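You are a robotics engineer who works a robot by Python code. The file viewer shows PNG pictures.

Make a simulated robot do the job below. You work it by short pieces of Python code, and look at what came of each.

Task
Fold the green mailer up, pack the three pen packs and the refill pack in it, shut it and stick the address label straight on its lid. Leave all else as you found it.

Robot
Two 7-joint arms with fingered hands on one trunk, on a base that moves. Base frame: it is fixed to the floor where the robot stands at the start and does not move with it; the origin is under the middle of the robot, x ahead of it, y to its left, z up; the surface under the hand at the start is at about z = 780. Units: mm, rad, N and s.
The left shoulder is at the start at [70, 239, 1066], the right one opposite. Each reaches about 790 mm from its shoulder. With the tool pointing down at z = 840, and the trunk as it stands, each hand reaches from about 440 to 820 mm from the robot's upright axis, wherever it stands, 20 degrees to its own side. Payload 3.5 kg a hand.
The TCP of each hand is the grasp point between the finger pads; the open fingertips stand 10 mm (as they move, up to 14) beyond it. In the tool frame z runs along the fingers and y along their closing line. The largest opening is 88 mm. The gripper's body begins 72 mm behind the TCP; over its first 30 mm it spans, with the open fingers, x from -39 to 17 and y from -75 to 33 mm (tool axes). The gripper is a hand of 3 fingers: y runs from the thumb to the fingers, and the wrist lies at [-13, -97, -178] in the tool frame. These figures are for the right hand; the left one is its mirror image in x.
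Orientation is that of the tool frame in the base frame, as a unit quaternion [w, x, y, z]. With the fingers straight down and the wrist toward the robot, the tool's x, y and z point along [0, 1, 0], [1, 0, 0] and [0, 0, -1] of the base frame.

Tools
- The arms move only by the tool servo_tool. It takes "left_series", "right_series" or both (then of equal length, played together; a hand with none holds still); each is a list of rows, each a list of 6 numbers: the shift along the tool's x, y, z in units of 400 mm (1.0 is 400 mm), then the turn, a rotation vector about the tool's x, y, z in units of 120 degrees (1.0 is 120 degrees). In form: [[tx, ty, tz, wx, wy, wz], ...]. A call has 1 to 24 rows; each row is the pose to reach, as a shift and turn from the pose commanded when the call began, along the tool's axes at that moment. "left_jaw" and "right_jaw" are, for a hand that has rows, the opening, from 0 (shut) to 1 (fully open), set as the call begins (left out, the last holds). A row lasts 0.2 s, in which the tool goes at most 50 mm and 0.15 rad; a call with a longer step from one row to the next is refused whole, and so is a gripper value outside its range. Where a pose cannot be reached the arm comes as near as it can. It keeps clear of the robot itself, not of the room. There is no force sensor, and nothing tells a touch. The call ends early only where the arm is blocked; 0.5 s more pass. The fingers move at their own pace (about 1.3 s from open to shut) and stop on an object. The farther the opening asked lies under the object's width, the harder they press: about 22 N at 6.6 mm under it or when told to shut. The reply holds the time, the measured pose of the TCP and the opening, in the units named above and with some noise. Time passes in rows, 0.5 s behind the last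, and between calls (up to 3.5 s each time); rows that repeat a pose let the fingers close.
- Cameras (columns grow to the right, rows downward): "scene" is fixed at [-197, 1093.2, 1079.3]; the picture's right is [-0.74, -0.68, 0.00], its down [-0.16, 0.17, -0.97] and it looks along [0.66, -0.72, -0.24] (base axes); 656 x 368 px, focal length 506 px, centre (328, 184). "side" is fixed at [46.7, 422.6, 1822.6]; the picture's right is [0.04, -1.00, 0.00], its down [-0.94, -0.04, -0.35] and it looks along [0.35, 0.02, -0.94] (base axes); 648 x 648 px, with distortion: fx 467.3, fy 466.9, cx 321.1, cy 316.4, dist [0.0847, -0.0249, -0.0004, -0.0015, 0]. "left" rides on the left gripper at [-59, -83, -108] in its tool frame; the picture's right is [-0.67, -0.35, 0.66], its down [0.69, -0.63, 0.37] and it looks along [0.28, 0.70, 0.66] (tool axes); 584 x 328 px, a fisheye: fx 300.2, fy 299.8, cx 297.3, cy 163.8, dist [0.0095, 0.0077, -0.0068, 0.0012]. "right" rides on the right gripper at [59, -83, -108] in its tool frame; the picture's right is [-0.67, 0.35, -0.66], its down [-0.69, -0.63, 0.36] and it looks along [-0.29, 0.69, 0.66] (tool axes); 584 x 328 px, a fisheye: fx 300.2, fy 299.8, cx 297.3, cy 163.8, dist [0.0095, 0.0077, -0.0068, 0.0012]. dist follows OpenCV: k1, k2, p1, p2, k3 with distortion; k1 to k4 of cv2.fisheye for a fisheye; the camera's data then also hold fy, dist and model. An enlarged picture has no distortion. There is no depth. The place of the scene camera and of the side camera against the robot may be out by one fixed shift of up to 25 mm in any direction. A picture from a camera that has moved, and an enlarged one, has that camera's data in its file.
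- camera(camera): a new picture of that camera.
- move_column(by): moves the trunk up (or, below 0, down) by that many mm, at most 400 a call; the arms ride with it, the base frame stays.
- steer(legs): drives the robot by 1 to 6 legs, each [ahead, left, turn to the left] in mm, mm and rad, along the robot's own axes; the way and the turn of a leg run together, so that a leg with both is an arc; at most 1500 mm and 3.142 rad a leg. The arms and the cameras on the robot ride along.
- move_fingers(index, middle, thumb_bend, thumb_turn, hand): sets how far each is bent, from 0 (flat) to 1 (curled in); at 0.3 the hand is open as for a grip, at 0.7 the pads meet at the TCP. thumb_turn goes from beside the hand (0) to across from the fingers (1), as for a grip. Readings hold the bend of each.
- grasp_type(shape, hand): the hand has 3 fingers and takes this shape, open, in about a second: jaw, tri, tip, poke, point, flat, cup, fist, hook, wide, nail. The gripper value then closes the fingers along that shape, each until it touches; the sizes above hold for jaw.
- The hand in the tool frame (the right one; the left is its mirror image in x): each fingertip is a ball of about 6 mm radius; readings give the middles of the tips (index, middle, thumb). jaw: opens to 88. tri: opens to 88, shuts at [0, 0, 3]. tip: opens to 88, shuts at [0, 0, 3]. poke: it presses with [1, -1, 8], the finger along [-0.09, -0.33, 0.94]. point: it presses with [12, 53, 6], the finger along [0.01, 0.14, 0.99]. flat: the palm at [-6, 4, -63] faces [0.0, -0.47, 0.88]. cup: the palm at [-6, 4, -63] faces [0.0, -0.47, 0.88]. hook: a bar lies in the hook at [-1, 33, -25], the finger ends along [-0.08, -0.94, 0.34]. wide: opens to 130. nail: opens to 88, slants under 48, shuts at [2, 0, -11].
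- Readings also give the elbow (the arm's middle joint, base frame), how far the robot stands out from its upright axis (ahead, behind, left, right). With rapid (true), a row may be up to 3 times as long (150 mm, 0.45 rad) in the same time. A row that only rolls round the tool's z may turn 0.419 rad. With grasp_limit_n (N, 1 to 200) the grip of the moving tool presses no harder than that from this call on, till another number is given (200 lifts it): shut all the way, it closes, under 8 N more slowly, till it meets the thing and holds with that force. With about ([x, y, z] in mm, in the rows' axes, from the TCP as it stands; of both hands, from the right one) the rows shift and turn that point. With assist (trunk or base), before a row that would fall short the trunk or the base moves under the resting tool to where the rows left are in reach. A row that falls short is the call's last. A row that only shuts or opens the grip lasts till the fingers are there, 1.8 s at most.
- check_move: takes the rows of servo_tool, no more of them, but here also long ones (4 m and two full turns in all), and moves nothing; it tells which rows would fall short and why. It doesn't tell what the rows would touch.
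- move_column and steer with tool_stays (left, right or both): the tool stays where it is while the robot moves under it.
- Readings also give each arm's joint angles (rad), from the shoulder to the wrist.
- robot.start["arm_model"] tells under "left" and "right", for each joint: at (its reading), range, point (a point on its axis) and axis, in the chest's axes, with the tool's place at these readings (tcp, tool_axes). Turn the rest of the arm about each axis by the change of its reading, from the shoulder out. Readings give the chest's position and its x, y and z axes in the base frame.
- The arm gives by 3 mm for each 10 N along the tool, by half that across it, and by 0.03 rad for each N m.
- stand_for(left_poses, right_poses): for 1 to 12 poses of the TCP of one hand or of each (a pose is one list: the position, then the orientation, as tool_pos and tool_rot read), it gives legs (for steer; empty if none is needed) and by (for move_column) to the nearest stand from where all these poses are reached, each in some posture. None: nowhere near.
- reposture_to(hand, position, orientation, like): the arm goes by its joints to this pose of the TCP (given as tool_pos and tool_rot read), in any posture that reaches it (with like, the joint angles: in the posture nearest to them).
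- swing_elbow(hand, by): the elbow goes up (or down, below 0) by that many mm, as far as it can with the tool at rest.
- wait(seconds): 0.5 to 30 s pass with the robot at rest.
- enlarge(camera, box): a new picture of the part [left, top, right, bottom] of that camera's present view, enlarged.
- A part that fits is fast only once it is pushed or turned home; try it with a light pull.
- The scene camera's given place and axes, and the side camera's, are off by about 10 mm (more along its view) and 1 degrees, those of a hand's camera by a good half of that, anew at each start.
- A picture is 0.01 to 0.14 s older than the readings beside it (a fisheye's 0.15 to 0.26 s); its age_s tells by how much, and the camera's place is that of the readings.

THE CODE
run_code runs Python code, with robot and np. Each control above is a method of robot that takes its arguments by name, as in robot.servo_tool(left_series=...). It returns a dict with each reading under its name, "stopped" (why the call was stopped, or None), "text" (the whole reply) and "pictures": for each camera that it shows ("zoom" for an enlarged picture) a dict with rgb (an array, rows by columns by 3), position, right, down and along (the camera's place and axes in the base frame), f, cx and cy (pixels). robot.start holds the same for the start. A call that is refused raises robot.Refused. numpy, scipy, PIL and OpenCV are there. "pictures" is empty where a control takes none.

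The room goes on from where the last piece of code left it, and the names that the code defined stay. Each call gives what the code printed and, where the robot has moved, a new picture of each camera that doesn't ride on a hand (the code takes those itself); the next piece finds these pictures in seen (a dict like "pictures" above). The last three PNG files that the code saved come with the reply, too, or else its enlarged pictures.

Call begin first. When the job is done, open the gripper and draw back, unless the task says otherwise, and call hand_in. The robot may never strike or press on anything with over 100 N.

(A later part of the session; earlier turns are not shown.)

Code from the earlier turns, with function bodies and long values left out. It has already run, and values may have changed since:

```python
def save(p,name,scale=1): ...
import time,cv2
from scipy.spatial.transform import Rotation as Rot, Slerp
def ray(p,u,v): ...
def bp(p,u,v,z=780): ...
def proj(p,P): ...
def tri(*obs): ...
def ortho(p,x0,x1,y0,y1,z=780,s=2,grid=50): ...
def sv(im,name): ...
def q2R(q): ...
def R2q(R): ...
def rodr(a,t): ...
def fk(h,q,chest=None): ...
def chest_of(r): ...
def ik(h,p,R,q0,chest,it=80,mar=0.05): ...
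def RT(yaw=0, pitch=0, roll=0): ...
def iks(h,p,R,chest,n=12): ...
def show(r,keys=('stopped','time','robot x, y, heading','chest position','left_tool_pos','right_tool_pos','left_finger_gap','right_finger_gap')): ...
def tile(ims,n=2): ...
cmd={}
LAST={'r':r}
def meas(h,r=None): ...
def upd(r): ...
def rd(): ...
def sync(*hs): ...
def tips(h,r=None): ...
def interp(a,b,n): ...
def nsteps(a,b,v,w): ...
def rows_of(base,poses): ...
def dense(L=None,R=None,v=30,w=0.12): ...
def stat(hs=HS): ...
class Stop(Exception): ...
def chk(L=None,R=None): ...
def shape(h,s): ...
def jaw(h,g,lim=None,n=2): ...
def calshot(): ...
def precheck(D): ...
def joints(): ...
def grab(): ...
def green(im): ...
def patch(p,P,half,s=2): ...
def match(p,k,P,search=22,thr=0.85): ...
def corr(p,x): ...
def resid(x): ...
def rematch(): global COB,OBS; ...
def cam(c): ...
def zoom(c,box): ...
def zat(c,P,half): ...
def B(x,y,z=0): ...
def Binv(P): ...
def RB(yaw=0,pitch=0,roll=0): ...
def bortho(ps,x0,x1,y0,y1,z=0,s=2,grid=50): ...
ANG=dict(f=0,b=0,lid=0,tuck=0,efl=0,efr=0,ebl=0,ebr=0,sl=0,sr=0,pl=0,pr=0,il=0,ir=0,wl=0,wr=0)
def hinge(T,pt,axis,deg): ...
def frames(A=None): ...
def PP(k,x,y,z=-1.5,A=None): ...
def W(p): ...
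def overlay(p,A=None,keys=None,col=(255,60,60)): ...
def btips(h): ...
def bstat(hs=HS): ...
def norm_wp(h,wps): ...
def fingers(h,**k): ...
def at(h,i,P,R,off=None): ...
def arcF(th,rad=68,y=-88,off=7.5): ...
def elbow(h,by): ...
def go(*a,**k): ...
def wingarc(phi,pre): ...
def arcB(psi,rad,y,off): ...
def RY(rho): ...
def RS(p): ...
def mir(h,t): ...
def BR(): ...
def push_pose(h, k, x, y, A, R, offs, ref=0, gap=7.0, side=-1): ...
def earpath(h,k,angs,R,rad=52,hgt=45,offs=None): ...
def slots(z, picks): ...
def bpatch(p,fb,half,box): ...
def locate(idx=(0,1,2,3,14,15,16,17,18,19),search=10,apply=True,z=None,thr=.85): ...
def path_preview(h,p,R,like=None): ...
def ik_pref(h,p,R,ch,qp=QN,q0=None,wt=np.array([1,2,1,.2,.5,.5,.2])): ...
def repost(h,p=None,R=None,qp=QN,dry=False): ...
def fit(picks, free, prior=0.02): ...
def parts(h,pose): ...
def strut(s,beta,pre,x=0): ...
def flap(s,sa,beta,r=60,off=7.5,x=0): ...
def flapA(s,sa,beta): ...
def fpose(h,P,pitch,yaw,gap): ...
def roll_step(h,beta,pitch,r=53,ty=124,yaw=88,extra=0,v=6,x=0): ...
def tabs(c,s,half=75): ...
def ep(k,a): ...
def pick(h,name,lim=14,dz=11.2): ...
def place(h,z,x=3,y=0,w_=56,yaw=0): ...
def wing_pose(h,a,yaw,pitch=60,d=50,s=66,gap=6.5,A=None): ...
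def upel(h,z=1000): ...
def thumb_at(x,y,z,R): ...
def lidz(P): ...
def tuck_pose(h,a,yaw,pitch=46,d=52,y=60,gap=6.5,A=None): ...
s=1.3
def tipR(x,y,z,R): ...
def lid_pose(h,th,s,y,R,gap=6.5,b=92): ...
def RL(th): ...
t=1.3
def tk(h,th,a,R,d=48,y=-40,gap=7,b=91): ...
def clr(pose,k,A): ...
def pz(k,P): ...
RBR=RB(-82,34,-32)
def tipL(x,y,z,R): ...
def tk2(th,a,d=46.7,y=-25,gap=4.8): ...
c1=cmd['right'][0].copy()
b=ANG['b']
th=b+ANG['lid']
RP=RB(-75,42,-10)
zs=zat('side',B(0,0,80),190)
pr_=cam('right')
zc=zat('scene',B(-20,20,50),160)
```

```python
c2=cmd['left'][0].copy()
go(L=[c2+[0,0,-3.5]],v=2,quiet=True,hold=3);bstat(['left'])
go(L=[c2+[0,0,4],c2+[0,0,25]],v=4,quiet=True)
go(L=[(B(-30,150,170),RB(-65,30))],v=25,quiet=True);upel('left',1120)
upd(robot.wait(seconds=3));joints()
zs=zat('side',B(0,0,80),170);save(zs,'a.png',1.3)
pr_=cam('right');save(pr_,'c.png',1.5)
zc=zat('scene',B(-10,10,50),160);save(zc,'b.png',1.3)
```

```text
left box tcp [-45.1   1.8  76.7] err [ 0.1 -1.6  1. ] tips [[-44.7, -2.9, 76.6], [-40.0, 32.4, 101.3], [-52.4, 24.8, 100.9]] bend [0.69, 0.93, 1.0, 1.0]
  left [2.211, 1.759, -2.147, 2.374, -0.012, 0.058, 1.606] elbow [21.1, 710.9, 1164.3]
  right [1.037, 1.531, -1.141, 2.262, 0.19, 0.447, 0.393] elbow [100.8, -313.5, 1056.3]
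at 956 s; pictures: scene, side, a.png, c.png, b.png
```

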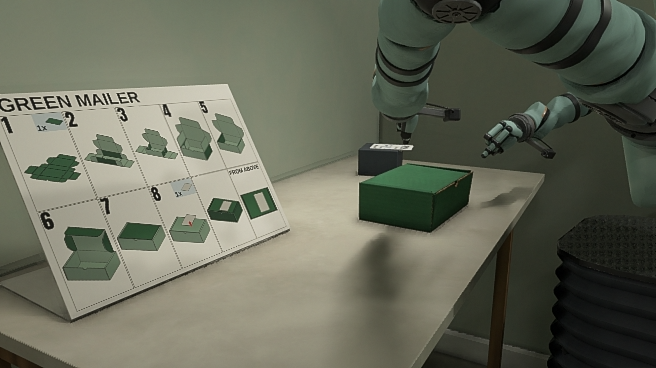

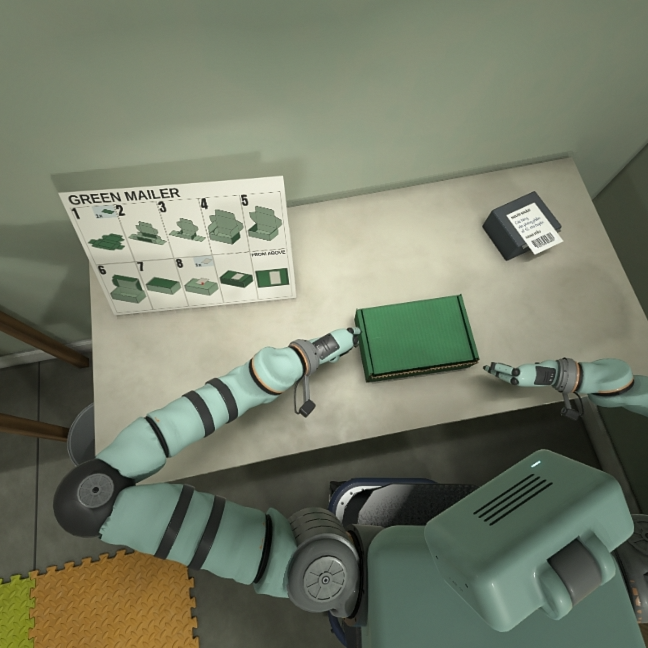

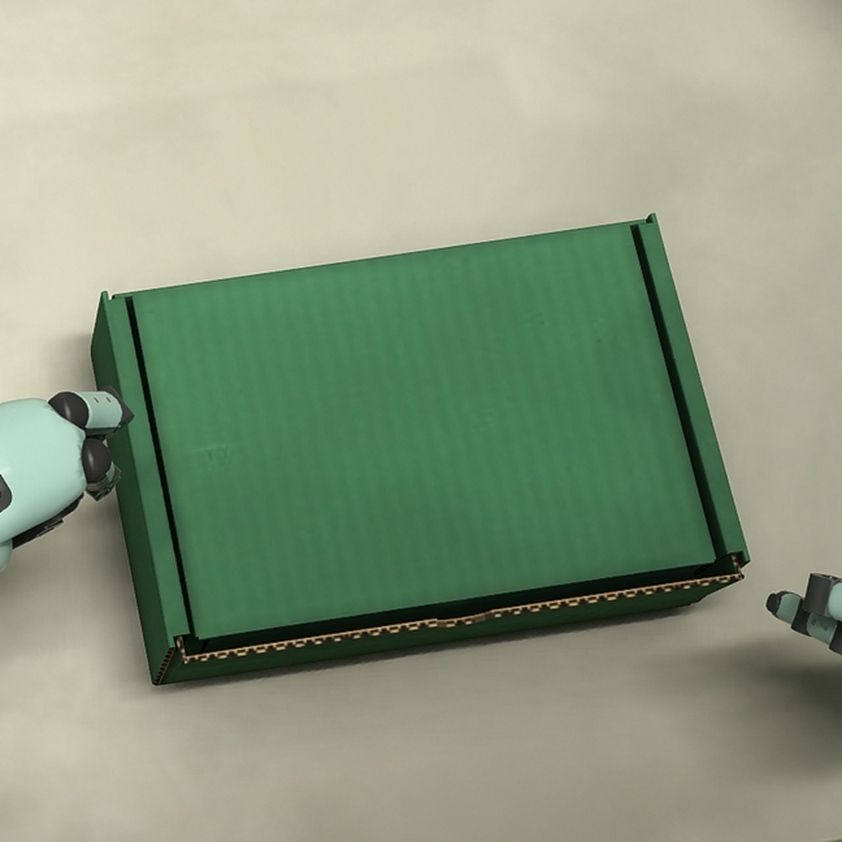

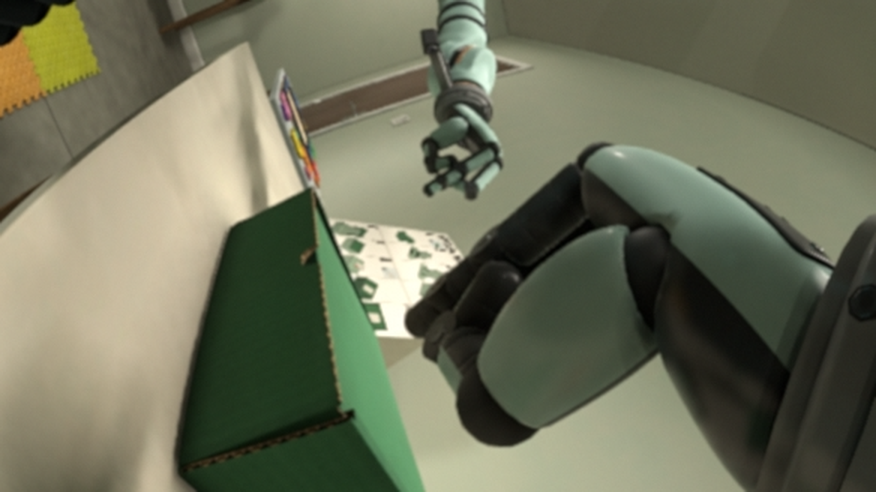

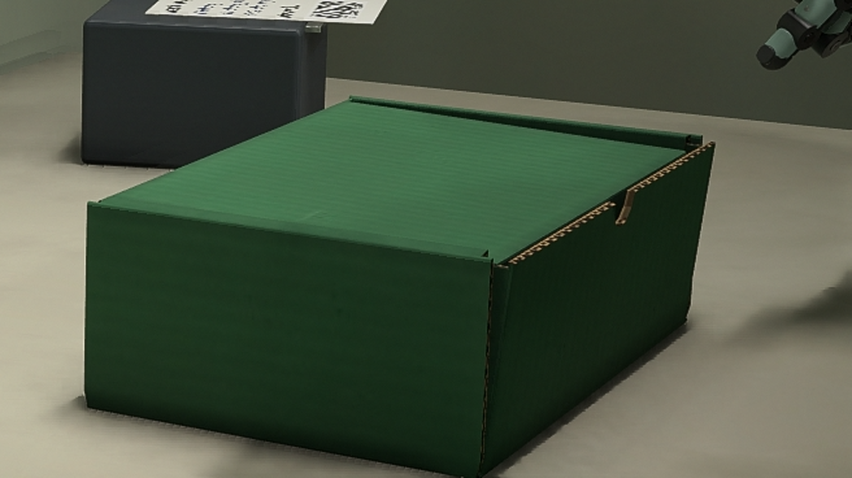

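```python
ANG.update(lid=92,b=90,tuck=88)
fit([(zs,'f',-149.3,112.7,184/s,661/s),(zs,'f',-149.3,-112.7,741/s,576/s),(zs,'floor',-74.3,117,155/s,683/s),(zs,'lid',293.8,-105,715/s,561/s),(zs,'lid',293.8,105,196/s,637/s),(zs,'lid',149.3,105,133/s,295/s),(zs,'lid',149.3,-105,632/s,224/s),
 (zc,'f',-149.3,112.7,503/t,266/t),(zc,'f',-149.3,-112.7,713/t,143/t),(zc,'floor',74.3,117,88/t,404/t),(zc,'floor',-74.3,-114,687/t,318/t),(zc,'lid',293.8,-105,686/t,153/t),(pr_,'f',-149.3,-112.7,343/1.5,415/1.5),(pr_,'floor',-74.3,-115,184/1.5,468/1.5)],['X','Y','A','lid','f','b'])
LC=np.array([655,-45,860.])
zl=zat('side',LC,110);save(zl,'a.png',1.4)
cl=zat('scene',LC-[0,0,25],130);save(cl,'b.png',1.5)
zi=zoom('side',[245,255,300,310]);save(zi,'c.png',1)
```

```text
{'X': np.float64(364.3), 'Y': np.float64(235.1), 'A': np.float64(11.2), 'lid': np.float64(90.1), 'f': np.float64(85.8), 'b': np.float64(91.6)} res [-0.  -1.8  0.6 -1.1 -0.5  0.   0.2 -0.2  1.   0.1  0.7  0.  -0.7  0.4  1.6 -1.4 -1.1 -0.5 -0.1  0.5 -0.9  1.  -0.5  0.2 -1.5 -3.6 -2.5  1.5]
at 956 s; pictures: a.png, b.png, c.png
```

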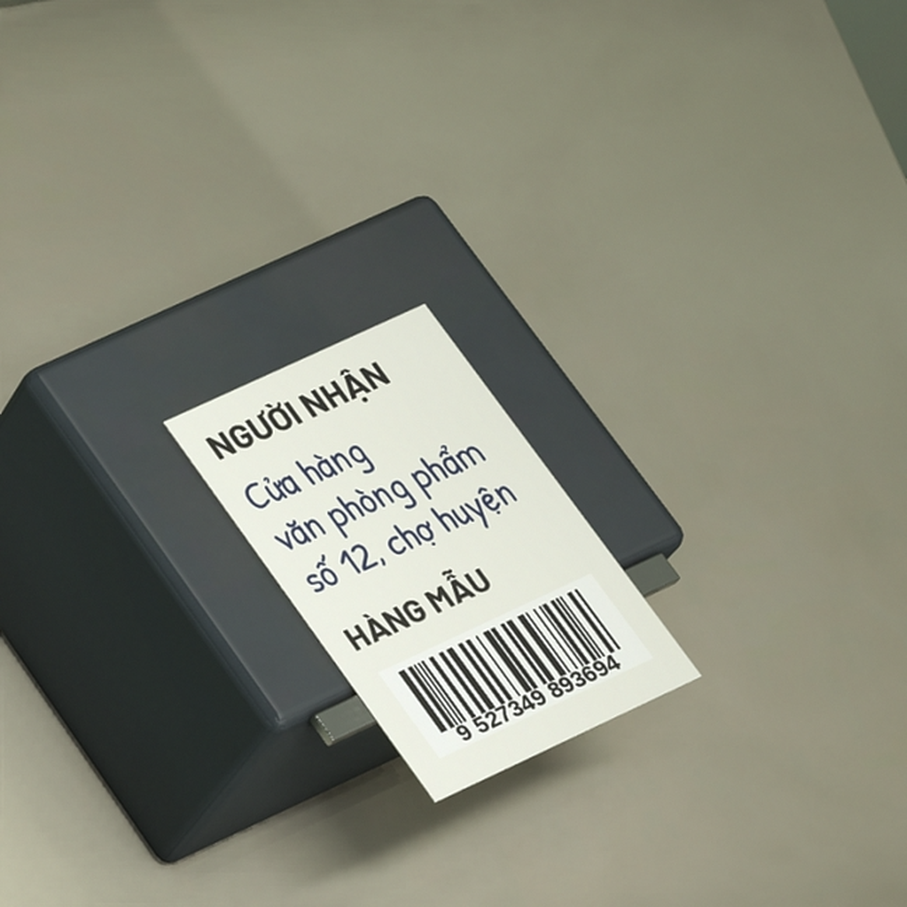

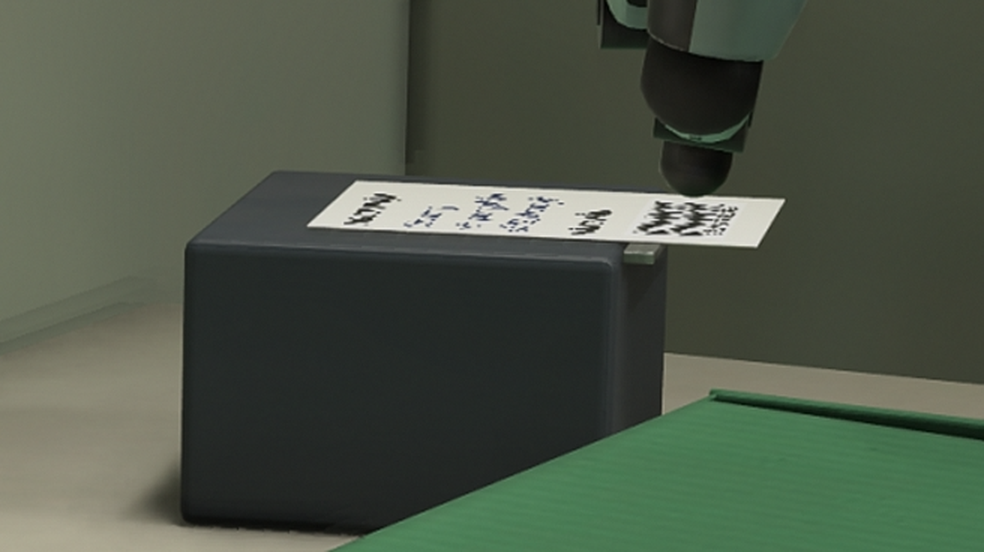

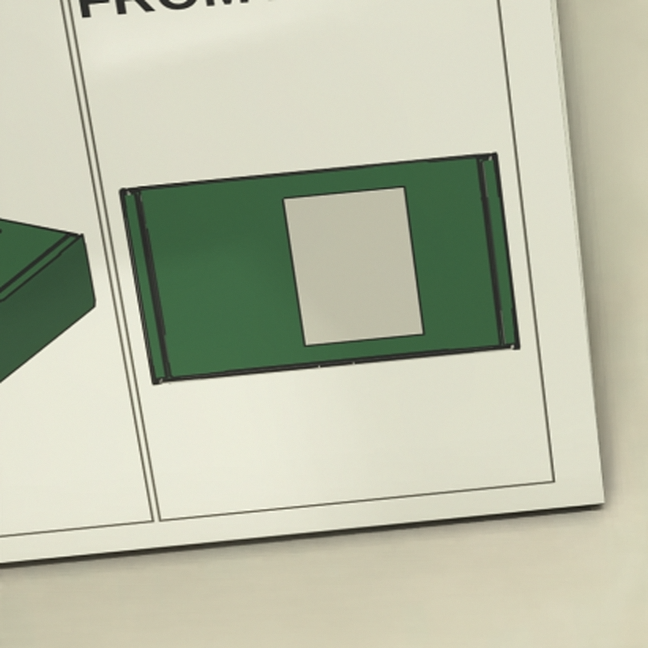

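```python
def T2(*a):
    r=tri(*a);return r[0] if isinstance(r,tuple) else r
LCn=np.array([T2((zl,a[0]/1.4,a[1]/1.4),(cl,b_[0]/1.5,b_[1]/1.5)) for a,b_ in [((163,422),(307,226)),((425,304),(357,181)),((701,676),(785,199)),((435,802),(756,247))]])
print(LCn,[np.linalg.norm(LCn[i]-LCn[(i+1)%4]).round(1) for i in range(4)])
zt=LCn[:,2].mean()
LCs=np.array([bp(zl,u/1.4,v/1.4,zt) for u,v in [(163,422),(425,304),(701,676),(435,802)]]);print(LCs)
d=(LCs[0]+LCs[1])-(LCs[2]+LCs[3]);LA=np.degrees(np.arctan2(d[1],d[0]));LCen=LCs.mean(0);print(LCen,LA)
LR=Rot.from_euler('z',LA,degrees=True).as_matrix()
for nm,uv,z in [('blk FL',(272,727),zt-1),('blk FR',(683,545),zt-1),('blk BL',(32,370),zt-1),('blk BR',(428,196),zt-1),('bar L',(330,742),zt-2.5),('bar R',(680,577),zt-2.5),('foot',(165,862),779.3)]:
    print(nm,(LR.T@(bp(zl,uv[0]/1.4,uv[1]/1.4,z)-LCen)).round(1))
print(T2((zl,330/1.4,742/1.4),(cl,655/1.5,254/1.5)))
H=cv2.getPerspectiveTransform(np.float32([(121,189),(497,153),(519,348),(153,384)]),np.float32([(76,117.5),(76,-117.5),(-76,-117.5),(-76,117.5)]))
print(cv2.perspectiveTransform(np.float32([[(284,198),(405,186),(424,334),(305,346)]]),H))
```

```text
[[663.6  22.7 855.3]
 [699.7 -43.7 855.4]
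 [599.8 -98.1 855.6]
 [564.  -32.2 855.1]] [np.float64(75.6), np.float64(113.8), np.float64(75.0), np.float64(113.8)]
[[663.5  22.7 855.4]
 [699.6 -43.8 855.4]
 [600.  -98.2 855.4]
 [563.8 -32.1 855.4]]
[631.7 -37.8 855.4] 28.743177053959233
blk FL [-23.3  60.1  -1. ]
blk FR [-25.8 -55.4  -1. ]
blk BL [83.6 57.6 -1. ]
blk BR [ 82.3 -56.9  -1. ]
bar L [-32.2  49.1  -2.5]
bar R [-32.2 -50.8  -2.5]
foot [-22.7  57.1 -76.1]
[578.9  -9.7 854.3]
[[[ 57.5  18.1]
  [ 57.8 -57.9]
  [-57.6 -58.1]
  [-57.9  18.1]]]
at 956 s; pictures: none, as the robot has not moved
```

```python
RBR=RB(-82,34,-32);RTK=RB(78,45,-25)
go(L=[(B(20,90,150),RB(-72,36,-12)),tipL(90,10,110,RBR)],v=25,w=.08,quiet=True);upel('left',990)
go(L=[tipL(88,0,66,RBR)],R=[tipR(-100,-60,95,RTK),tipR(-97,-22,62,RTK)],v=12,quiet=True);upel('left',960);upel('right',940)
go(L=[tipL(80.5,0,64,RBR)],R=[tipR(-88,-22,62,RTK)],v=4,quiet=True);bstat();joints()
go(R=[tipR(-77.5,-22,62,RTK)],v=2,quiet=True,hold=2);bstat()
z0=zat('side',B(0,0,80),170);save(z0,'b.png',1.3)
go(L=[tipL(88,0,66,RBR)],R=[tipR(-97,-22,62,RTK)],v=3,quiet=True)
zs=zat('side',B(0,0,80),170);save(zs,'a.png',1.3)
```

```text
left box tcp [83.9  2.2 64.8] err [ 0.9 -0.8  0.1] tips [[82.8, -0.5, 63.8], [103.6, 29.3, 85.8], [90.8, 23.9, 90.3]] bend [0.71, 0.93, 1.0, 1.0]
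 right box tcp [-86.4 -24.1  64.1] err [0.8 1.2 0.5] tips [[-86.7, -22.3, 61.7], [-95.8, -52.5, 90.7], [-105.0, -46.4, 82.3]] bend [0.71, 0.93, 1.0, 1.0]
  left [1.599, 0.867, -1.681, 1.251, -0.003, 0.855, 1.548] elbow [219.5, 573.8, 1048.5]
  right [1.1, 1.161, -1.265, 2.131, 0.113, 0.267, 0.424] elbow [168.2, -257.7, 989.0]
 left box tcp [86.   0.9 64.9] err [ 3.  -2.2  0.2] tips [[83.2, -0.5, 63.3], [105.7, 28.0, 85.9], [93.1, 24.1, 90.4]] bend [0.71, 0.93, 1.0, 1.0]
 right box tcp [-77.7 -25.9  63.4] err [-1.  -0.7 -0.2] tips [[-78.1, -24.5, 60.9], [-87.0, -54.4, 90.0], [-96.0, -49.1, 81.6]] bend [0.71, 0.93, 1.0, 1.0]
at 965 s; pictures: scene, side, b.png, a.png
```

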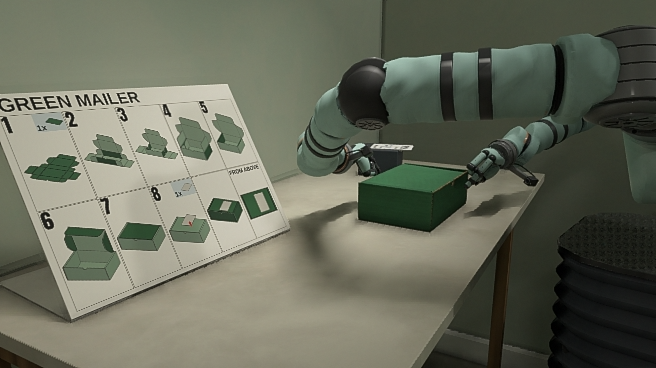

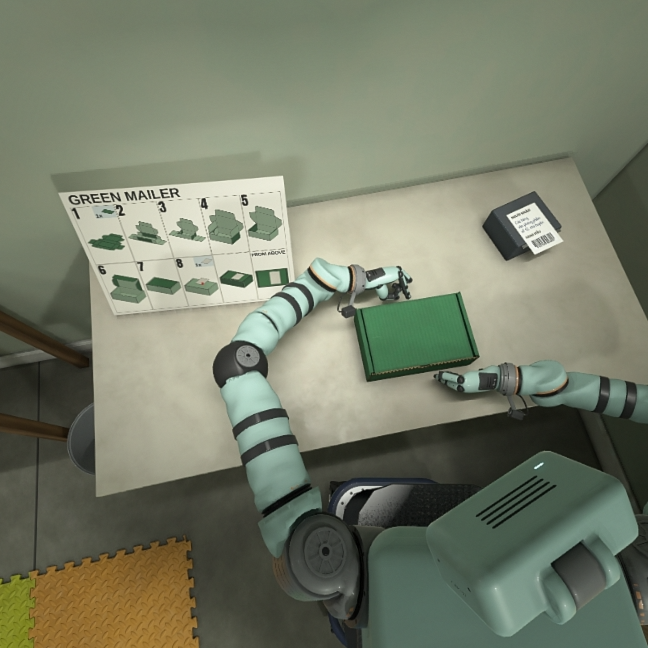

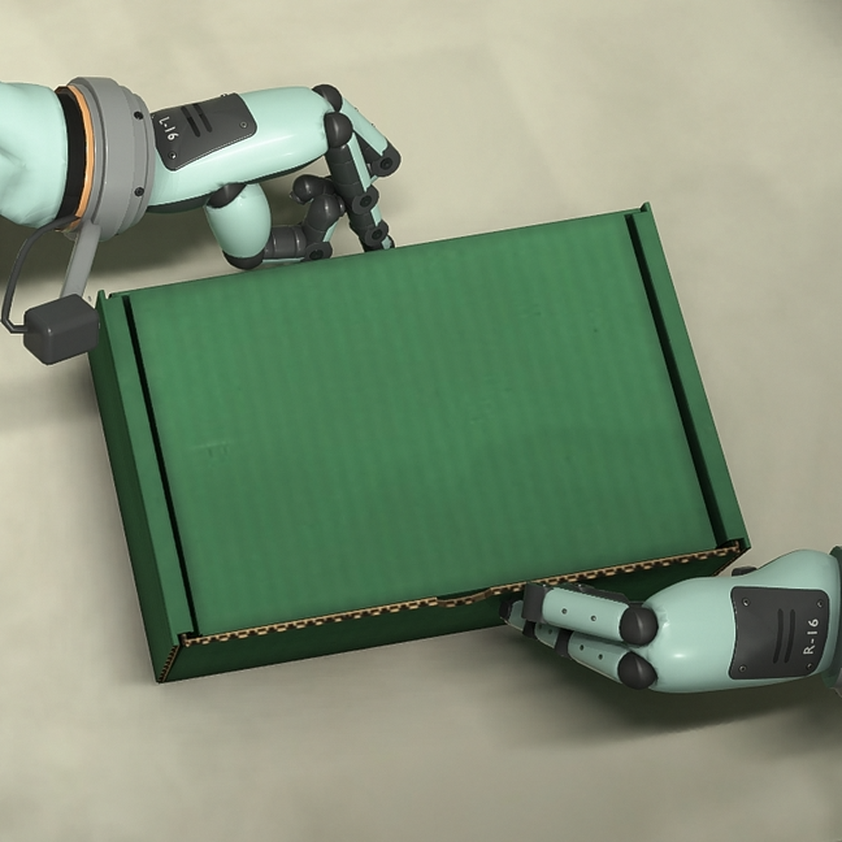

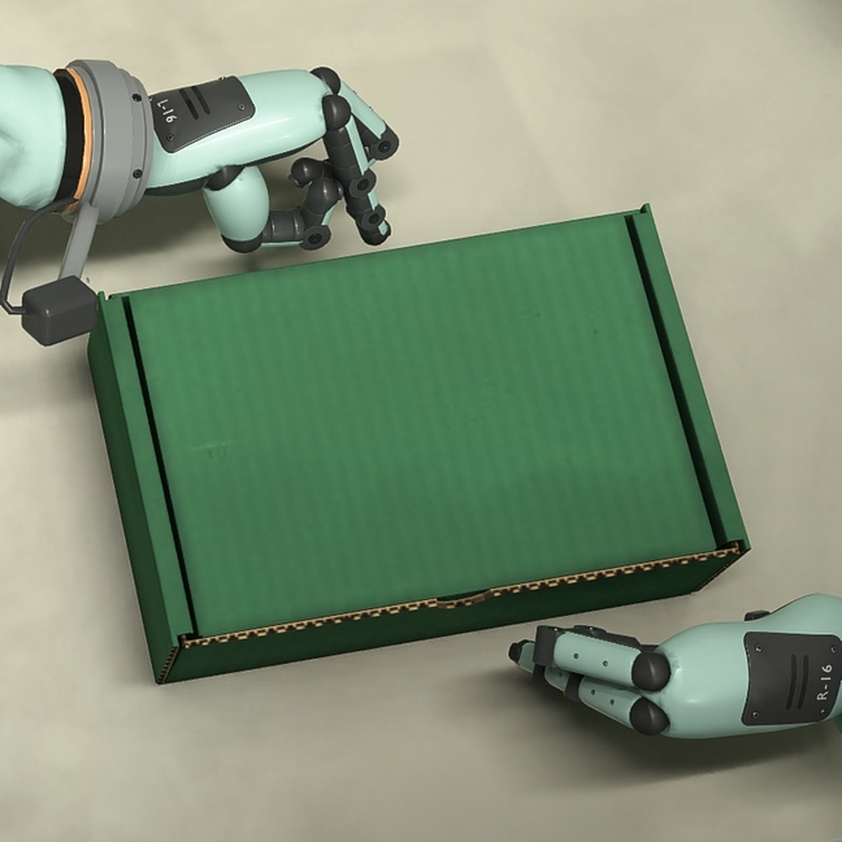

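```python
go(L=[tipL(90,5,110,RBR),(B(50,170,170),RB(-72,38,-10))],R=[(B(-105,-100,100),RTK),(B(-70,-200,140),RB(60,45,-8))],v=22,w=.08,quiet=True);upel('left',1080)
zs=zat('side',B(0,0,80),170);zc=zat('scene',B(-10,10,50),160)
save(zs,'a.png',1.3);save(zc,'b.png',1.3);joints()
ch=chest_of(LAST['r']);q0=np.array(LAST['r']['right_joint angles'])
uL=np.array([np.cos(np.radians(LA)),np.sin(np.radians(LA)),0])
GP=LCen-46*uL
q=q0
seq=[('pre',GP-60*uL+[0,0,15],RT(LA,60)),('grip',GP,RT(LA,60)),('lift',GP-30*uL+[0,0,70],RT(LA,60)),('mid',np.array([420,60,950.]),RT(22,60)),('over',B(-35,-20,150),RB(0,60)),('down',B(-33,-20,128),RB(0,60)),('flat',B(-44,-20,103),RB(0,75))]
for nm,p,R in seq:
    q,e=ik_pref('right',p,R,ch,np.array([1.3,1.1,-1.3,2,0,-1,1.5]),q0=q);print(nm,np.round(q,2).tolist(),round(e,4),fk('right',q,ch)[2][3],{k:v.round().tolist() for k,v in parts('right',(p,R)).items()})
```

```text
left [1.574, 1.595, -1.538, 1.888, 0.028, 0.607, 1.365] elbow [66.8, 710.0, 1128.0]
  right [1.051, 1.703, -1.155, 2.128, 0.307, 0.592, 0.635] elbow [65.2, -322.7, 1101.9]
pre [0.59, 1.02, -0.39, 1.5, 0.32, 0.27, 0.61] 0.0003 [  91.8 -272.3  907.5] {'wrist': [367.0, -198.0, 875.0], 'flange': [415.0, -171.0, 882.0], 'cam': [392.0, -102.0, 852.0]}
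grip [0.82, 0.93, -0.58, 1.24, 0.39, 0.35, 0.51] 0.0003 [ 145.4 -236.3  910.9] {'wrist': [420.0, -169.0, 860.0], 'flange': [468.0, -143.0, 867.0], 'cam': [445.0, -73.0, 837.0]}
lift [0.73, 1.06, -0.42, 1.5, 0.16, 0.15, 0.9] 0.0002 [ 119.6 -269.2  930.5] {'wrist': [394.0, -183.0, 930.0], 'flange': [442.0, -157.0, 937.0], 'cam': [418.0, -88.0, 907.0]}
mid [1.13, 1.35, -1.22, 2.32, -0.32, -1.17, 2.26] 0.0002 [ 141.8 -287.8 1031.8] {'wrist': [237.0, -28.0, 955.0], 'flange': [288.0, -8.0, 962.0], 'cam': [273.0, 64.0, 932.0]}
over [1.06, 0.56, -1.24, 2.32, -0.08, -2.03, 1.99] 0.0004 [ 201.8 -117.7  882.4] {'wrist': [138.0, 157.0, 937.0], 'flange': [191.0, 167.0, 944.0], 'cam': [190.0, 240.0, 914.0]}
down [1.03, 0.56, -1.28, 2.28, -0.15, -1.99, 2.01] 0.0001 [ 194.8 -121.8  875.3] {'wrist': [139.0, 157.0, 915.0], 'flange': [193.0, 168.0, 922.0], 'cam': [192.0, 241.0, 892.0]}
flat [0.95, 0.55, -1.42, 2.11, -0.6, -1.91, 2.17] 0.0006 [ 173.1 -128.   854.2] {'wrist': [134.0, 156.0, 838.0], 'flange': [184.0, 166.0, 858.0], 'cam': [190.0, 240.0, 833.0]}
at 968 s; pictures: scene, side, a.png, b.png
```

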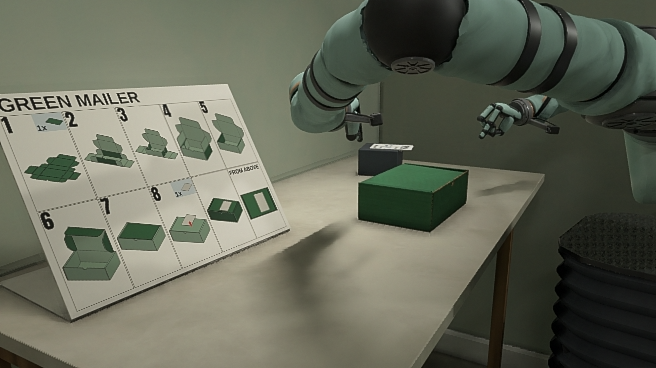

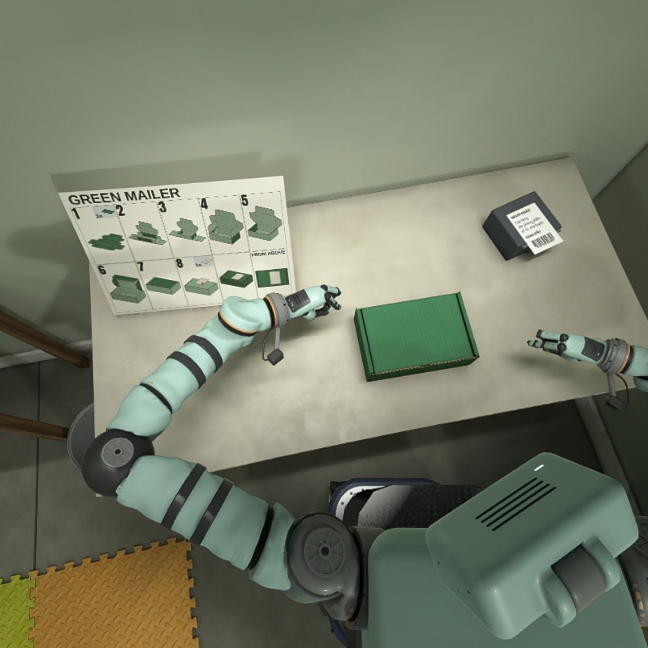

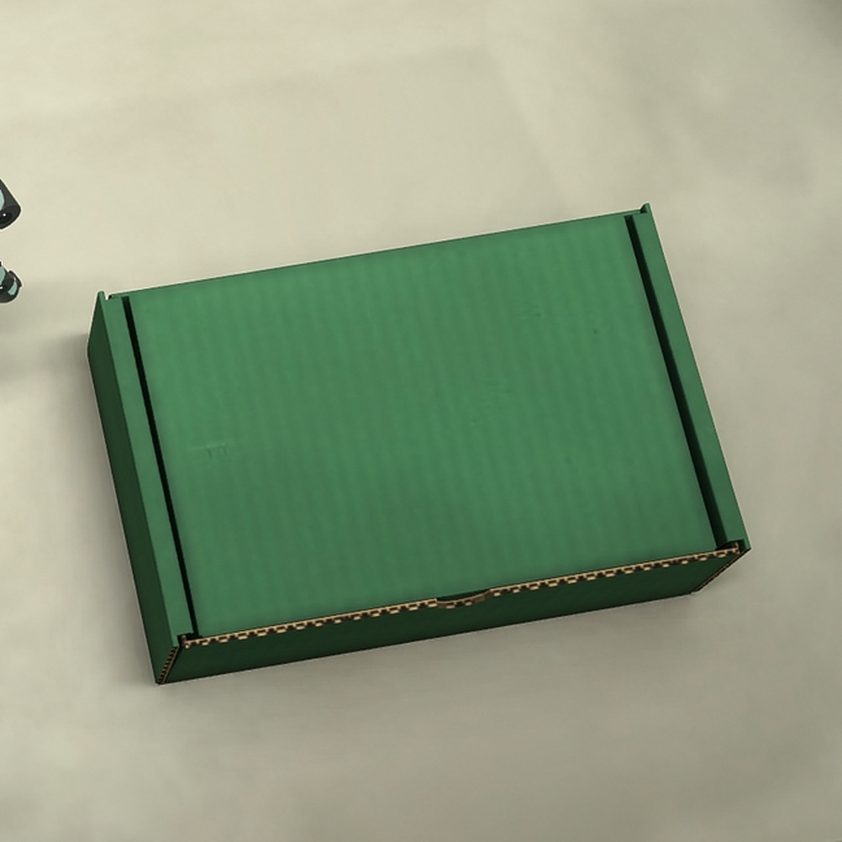

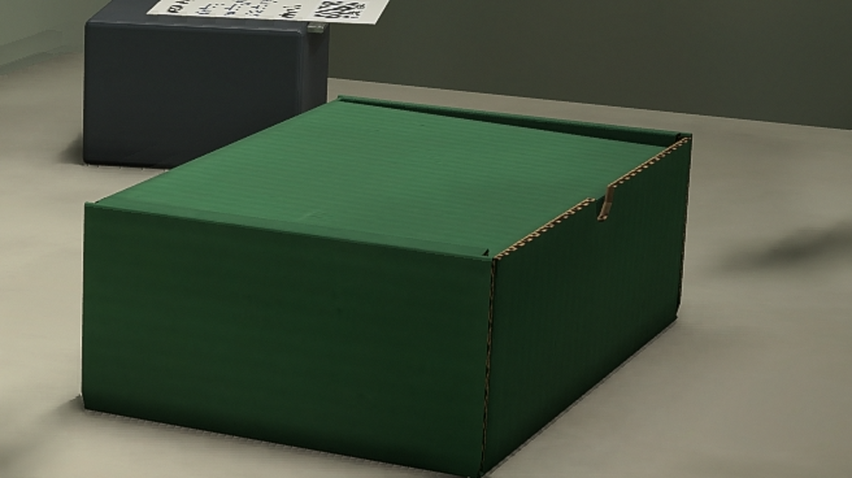

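```python
go(L=[(B(20,230,190),RB(-65,35,-5))],v=25,quiet=True)
shape('right','jaw')
RG=RT(LA,60)
go(R=[(np.array([430,-60,940.]),RT(50,50)),(GP-75*uL+[0,0,45],RG)],v=25,w=.08,rj=0.0,lim=200,quiet=True);upel('right',990)
print(LAST['r']['right_fingertips'],LAST['r']['right_finger_gap'])
jaw('right',0.3);print(LAST['r']['right_fingertips'],LAST['r']['right_finger_gap'])
go(R=[(GP-45*uL+[0,0,2],RG)],v=12);upel('right',970);joints()
cl=zat('scene',GP-15*uL,90);save(cl,'b.png',1.4)
zl=zat('side',GP,100);save(zl,'a.png',1.2)
pr_=cam('right');save(pr_,'c.png',1.5)
```

```text
[[4.9, 5.5, 3.3], [-9.3, 7.8, 3.1], [0.2, -13.3, 1.7]] 4.4
[[4.6, 19.0, 3.4], [-8.8, 19.3, 2.6], [0.1, -19.9, 2.8]] 23.7
 right tcp [552.2 -81.7 855.5] err [ 0.3 -0.1 -1.9] rot err [0.2 0.3 0.1] gap 23.7 tips [[561.0, -71.7, 870.2], [566.9, -83.7, 870.8], [545.5, -85.2, 836.9]]
 elbow right [152.2, -278.0, 1022.9] [1.15, 1.286, -1.414, 1.454, 1.307, 0.812, -0.195] None
  left [1.588, 1.861, -1.548, 2.066, -0.028, 0.541, 1.419] elbow [-11.3, 721.8, 1150.8]
  right [1.15, 1.286, -1.414, 1.454, 1.307, 0.812, -0.195] elbow [152.2, -278.0, 1022.9]
at 977 s; pictures: scene, side, b.png, a.png, c.png
```

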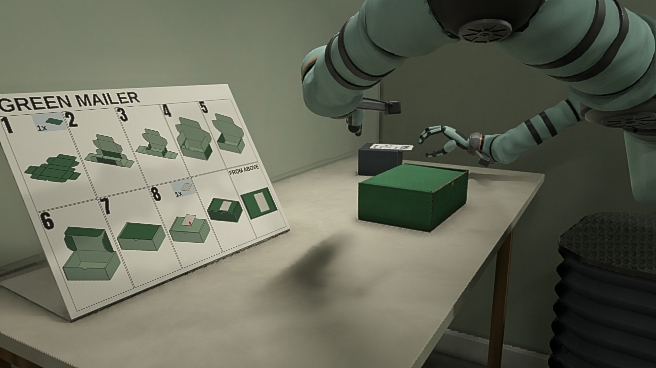

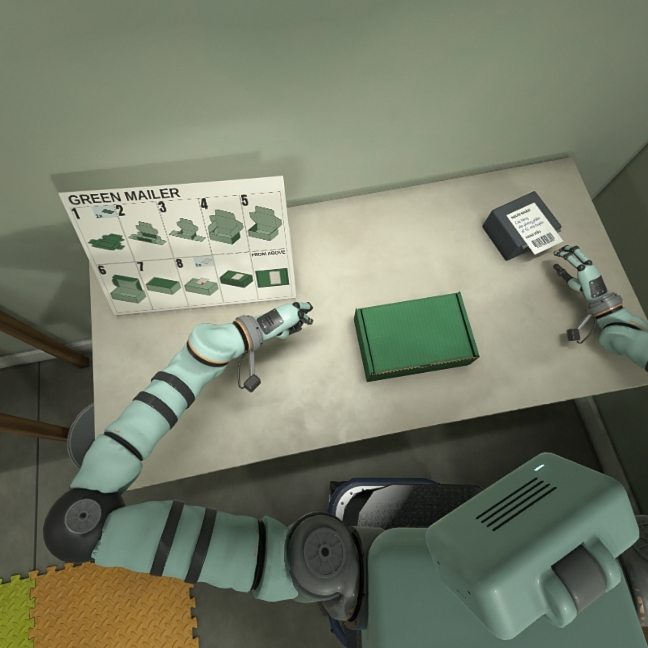

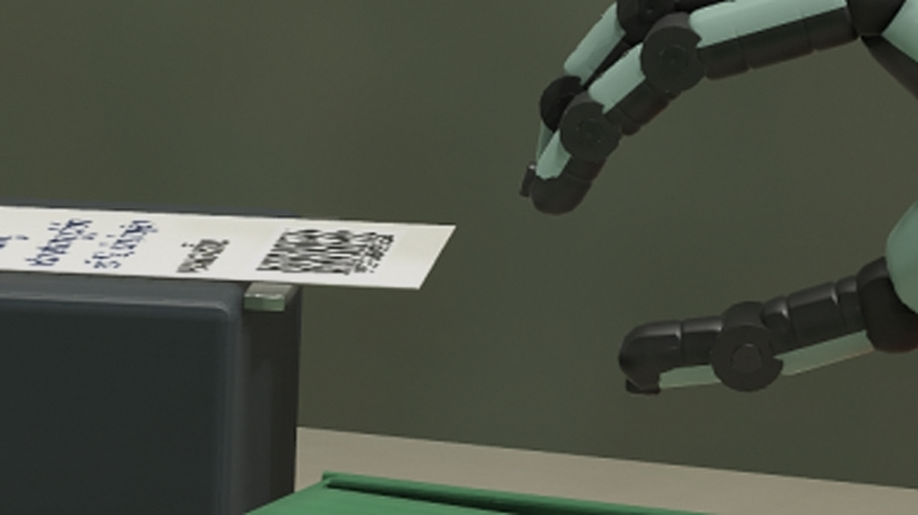

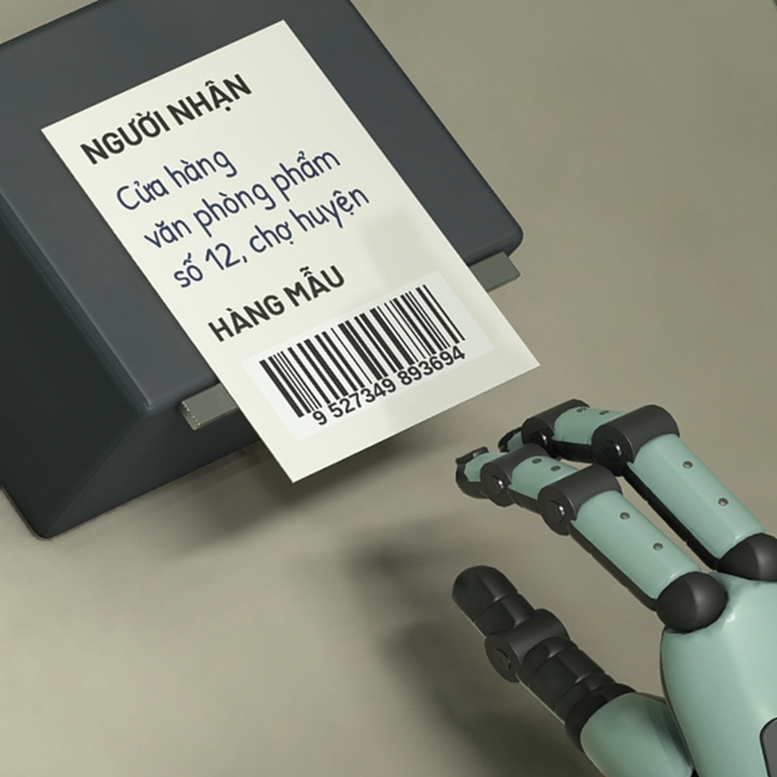

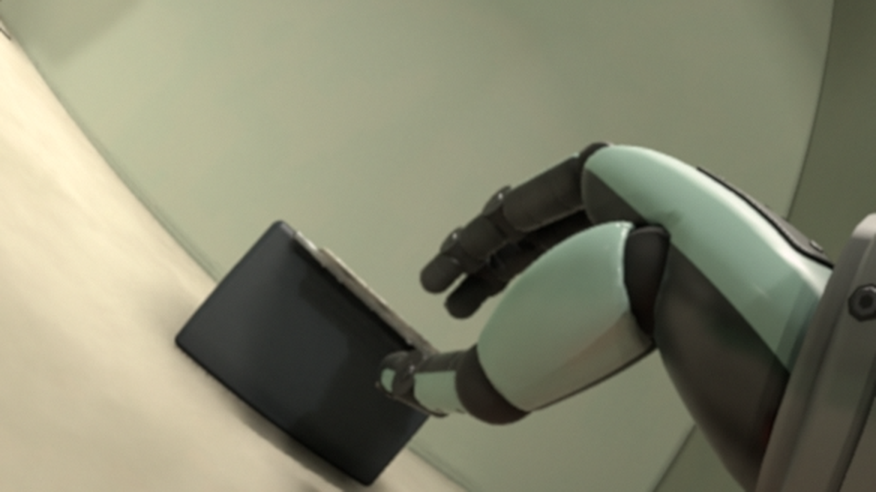

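```python
tp=np.array(tips('right'))
print(proj(cl,tp)*1.4,proj(zl,tp)*1.2)
print(T2((cl,556/1.4,187/1.4),(zl,475/1.2,478/1.2))-tp[0],T2((cl,645/1.4,355/1.4),(zl,478/1.2,591/1.2))-tp[2])
e=GP-45*uL+[0,0,2]-meas('right')[0];print(e)
go(R=[(GP+[0,0,2.5]+e,RG)],v=8);joints()
cl=zat('scene',GP,70);save(cl,'b.png',1.4)
zl=zat('side',GP,100);save(zl,'a.png',1.2)
```

```text
[[554.7 185.5]
 [563.2 172.4]
 [652.7 356. ]] [[483.  472.7]
 [530.1 452. ]
 [482.8 590. ]]
[-1.7  2.2  0.1] [0.  1.6 0.3]
[0.4 0.4 1.2]
 right tcp [591.5 -59.1 857.1] err [-0.3  0.5 -1.9] rot err [ 0.1  0.2 -0.1] gap 23.7 tips [[600.3, -49.1, 871.8], [606.2, -61.1, 872.4], [584.8, -62.6, 838.5]]
  left [1.588, 1.862, -1.546, 2.068, -0.03, 0.541, 1.421] elbow [-11.3, 721.8, 1150.8]
  right [1.215, 1.157, -1.41, 1.286, 1.285, 0.745, -0.115] elbow [178.9, -248.7, 1006.4]
at 979 s; pictures: scene, side, b.png, a.png
```

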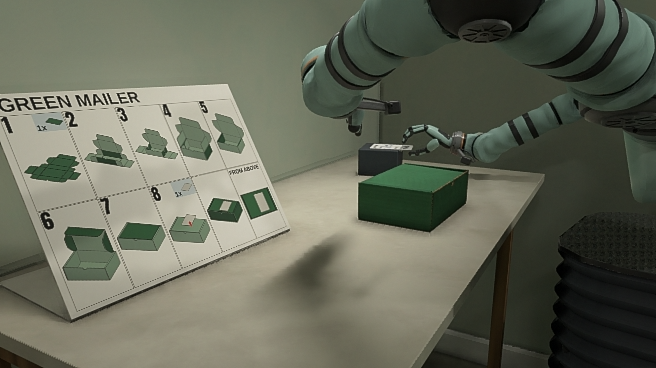

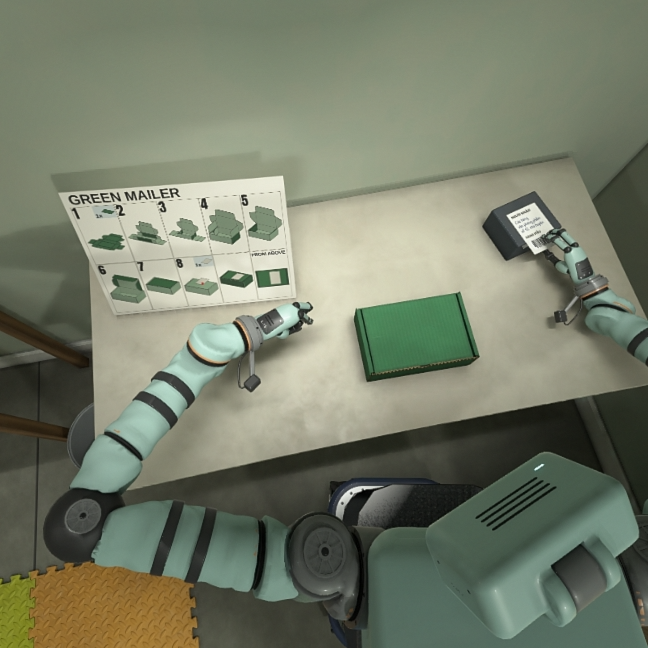

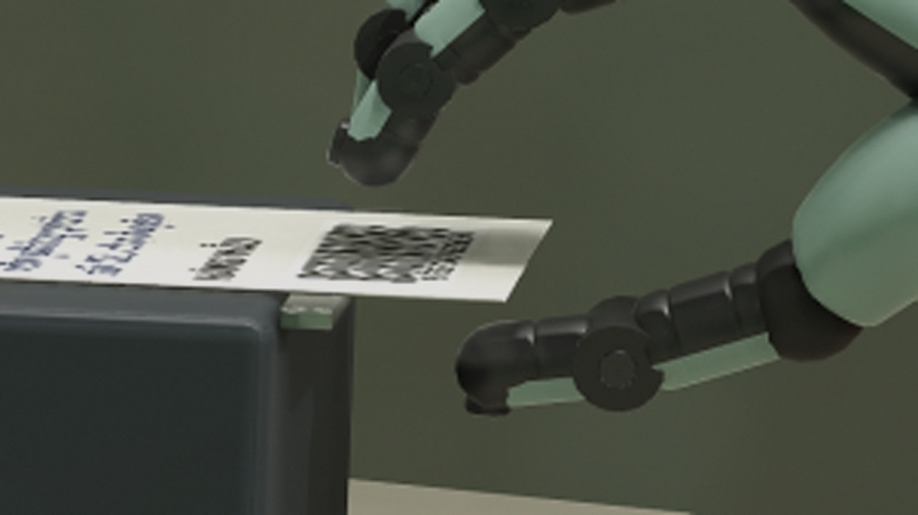

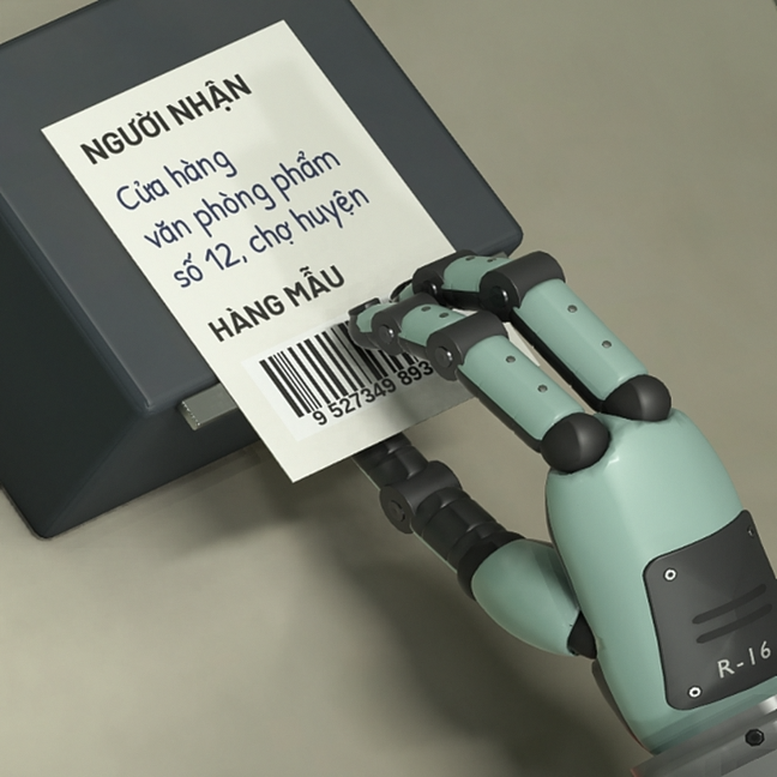

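```python
go(R=[(cmd['right'][0]+3.5*uL+[0,0,0.5],RG)],v=4,quiet=True)
jaw('right',0.15,n=2);stat(['right'])
r=jaw('right',0.0,lim=16,n=4);stat(['right']);print(r['right_fingertips'])
cl=zat('scene',GP+25*uL,90);save(cl,'b.png',1.4)
zl=zat('side',GP+20*uL,100);save(zl,'a.png',1.2)
pr_=cam('right');save(pr_,'c.png',1.5)
```

```text
right tcp [592.8 -57.1 858.6] err [-2.1  0.8 -0.9] rot err [ 0.1  0.2 -0.1] gap 14.0 tips [[598.9, -49.1, 867.1], [605.8, -61.3, 868.3], [588.8, -59.8, 846.2]]
 right tcp [595.5 -56.9 859.6] err [0.6 1.  0.1] rot err [ 0.3 -0.4 -0.2] gap 0.9 tips [[596.5, -49.5, 862.5], [605.5, -63.0, 863.7], [594.2, -56.7, 854.1]]
[[6.0, 4.7, 2.4], [-10.1, 6.5, 3.1], [0.8, -5.3, 1.8]]
at 982 s; pictures: scene, side, b.png, a.png, c.png
```

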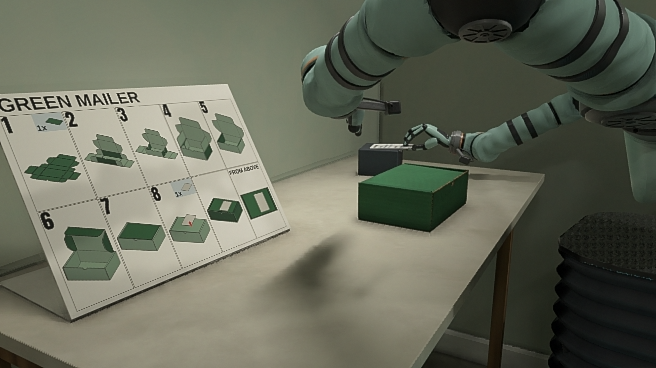

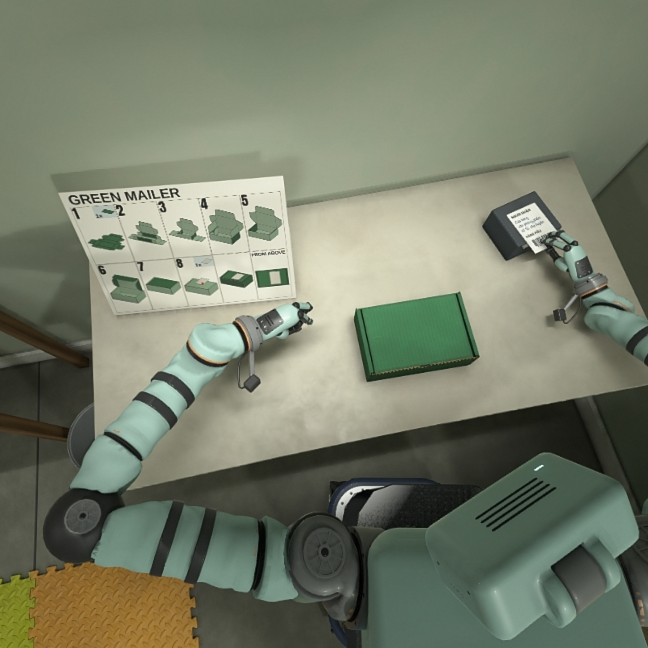

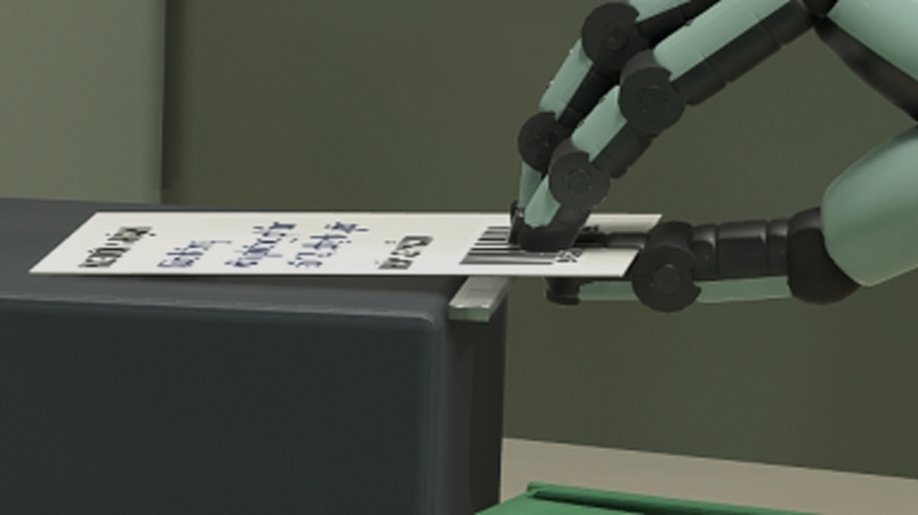

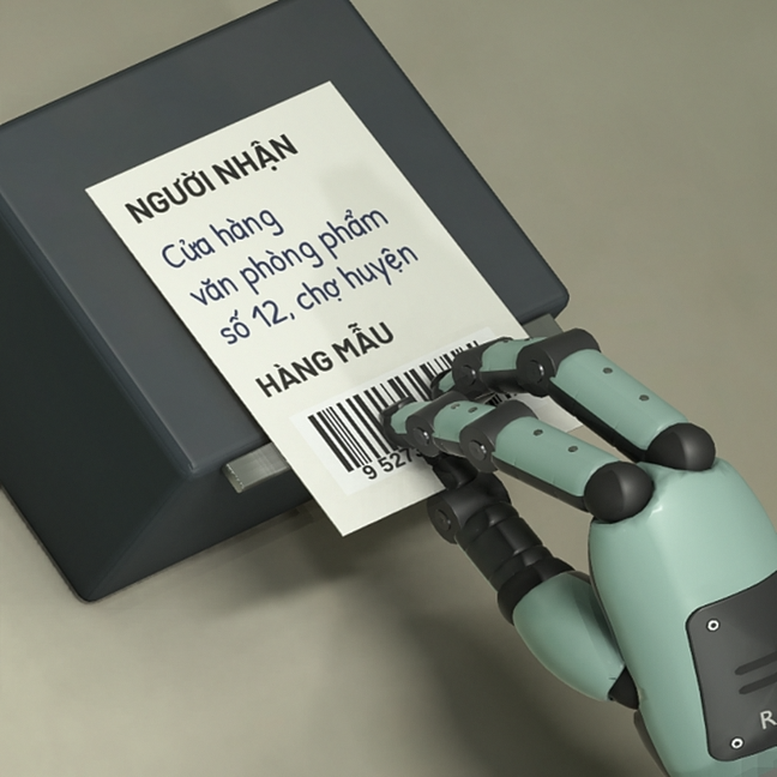

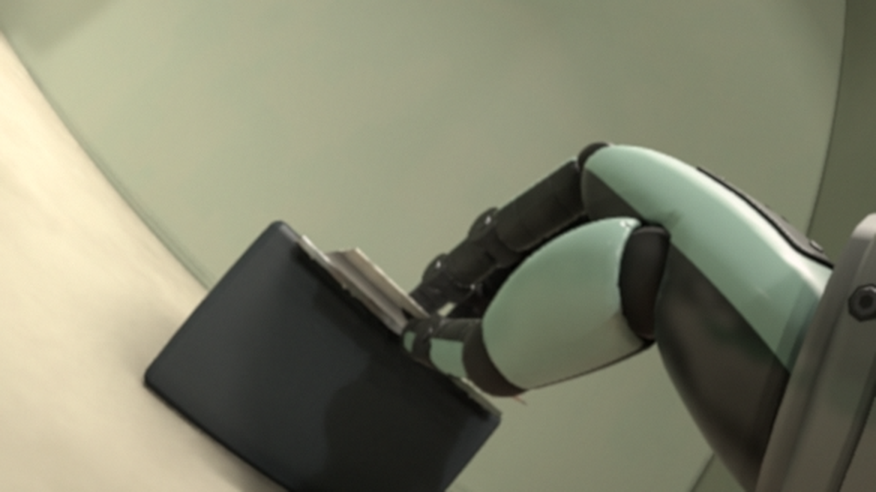

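```python
c3=cmd['right'][0].copy()
go(R=[c3+[0,0,12]-2*uL,c3+[0,0,35]-8*uL],v=5,quiet=True);stat(['right']);print(LAST['r']['right_fingertips'])
cl=zat('scene',GP+25*uL+[0,0,15],90);save(cl,'b.png',1.4)
zl=zat('side',GP+20*uL+[0,0,30],100);save(zl,'a.png',1.2)
```

```text
right tcp [587.5 -62.2 894.7] err [-0.4 -0.5  0.2] rot err [ 0.  -0.  -0.3] gap 0.6 tips [[587.1, -55.2, 895.5], [594.8, -68.4, 897.0], [586.2, -61.4, 890.8]]
[[6.3, 2.2, 2.2], [-8.9, 3.7, 1.9], [1.3, -3.8, 1.3]]
at 984 s; pictures: scene, side, b.png, a.png
```

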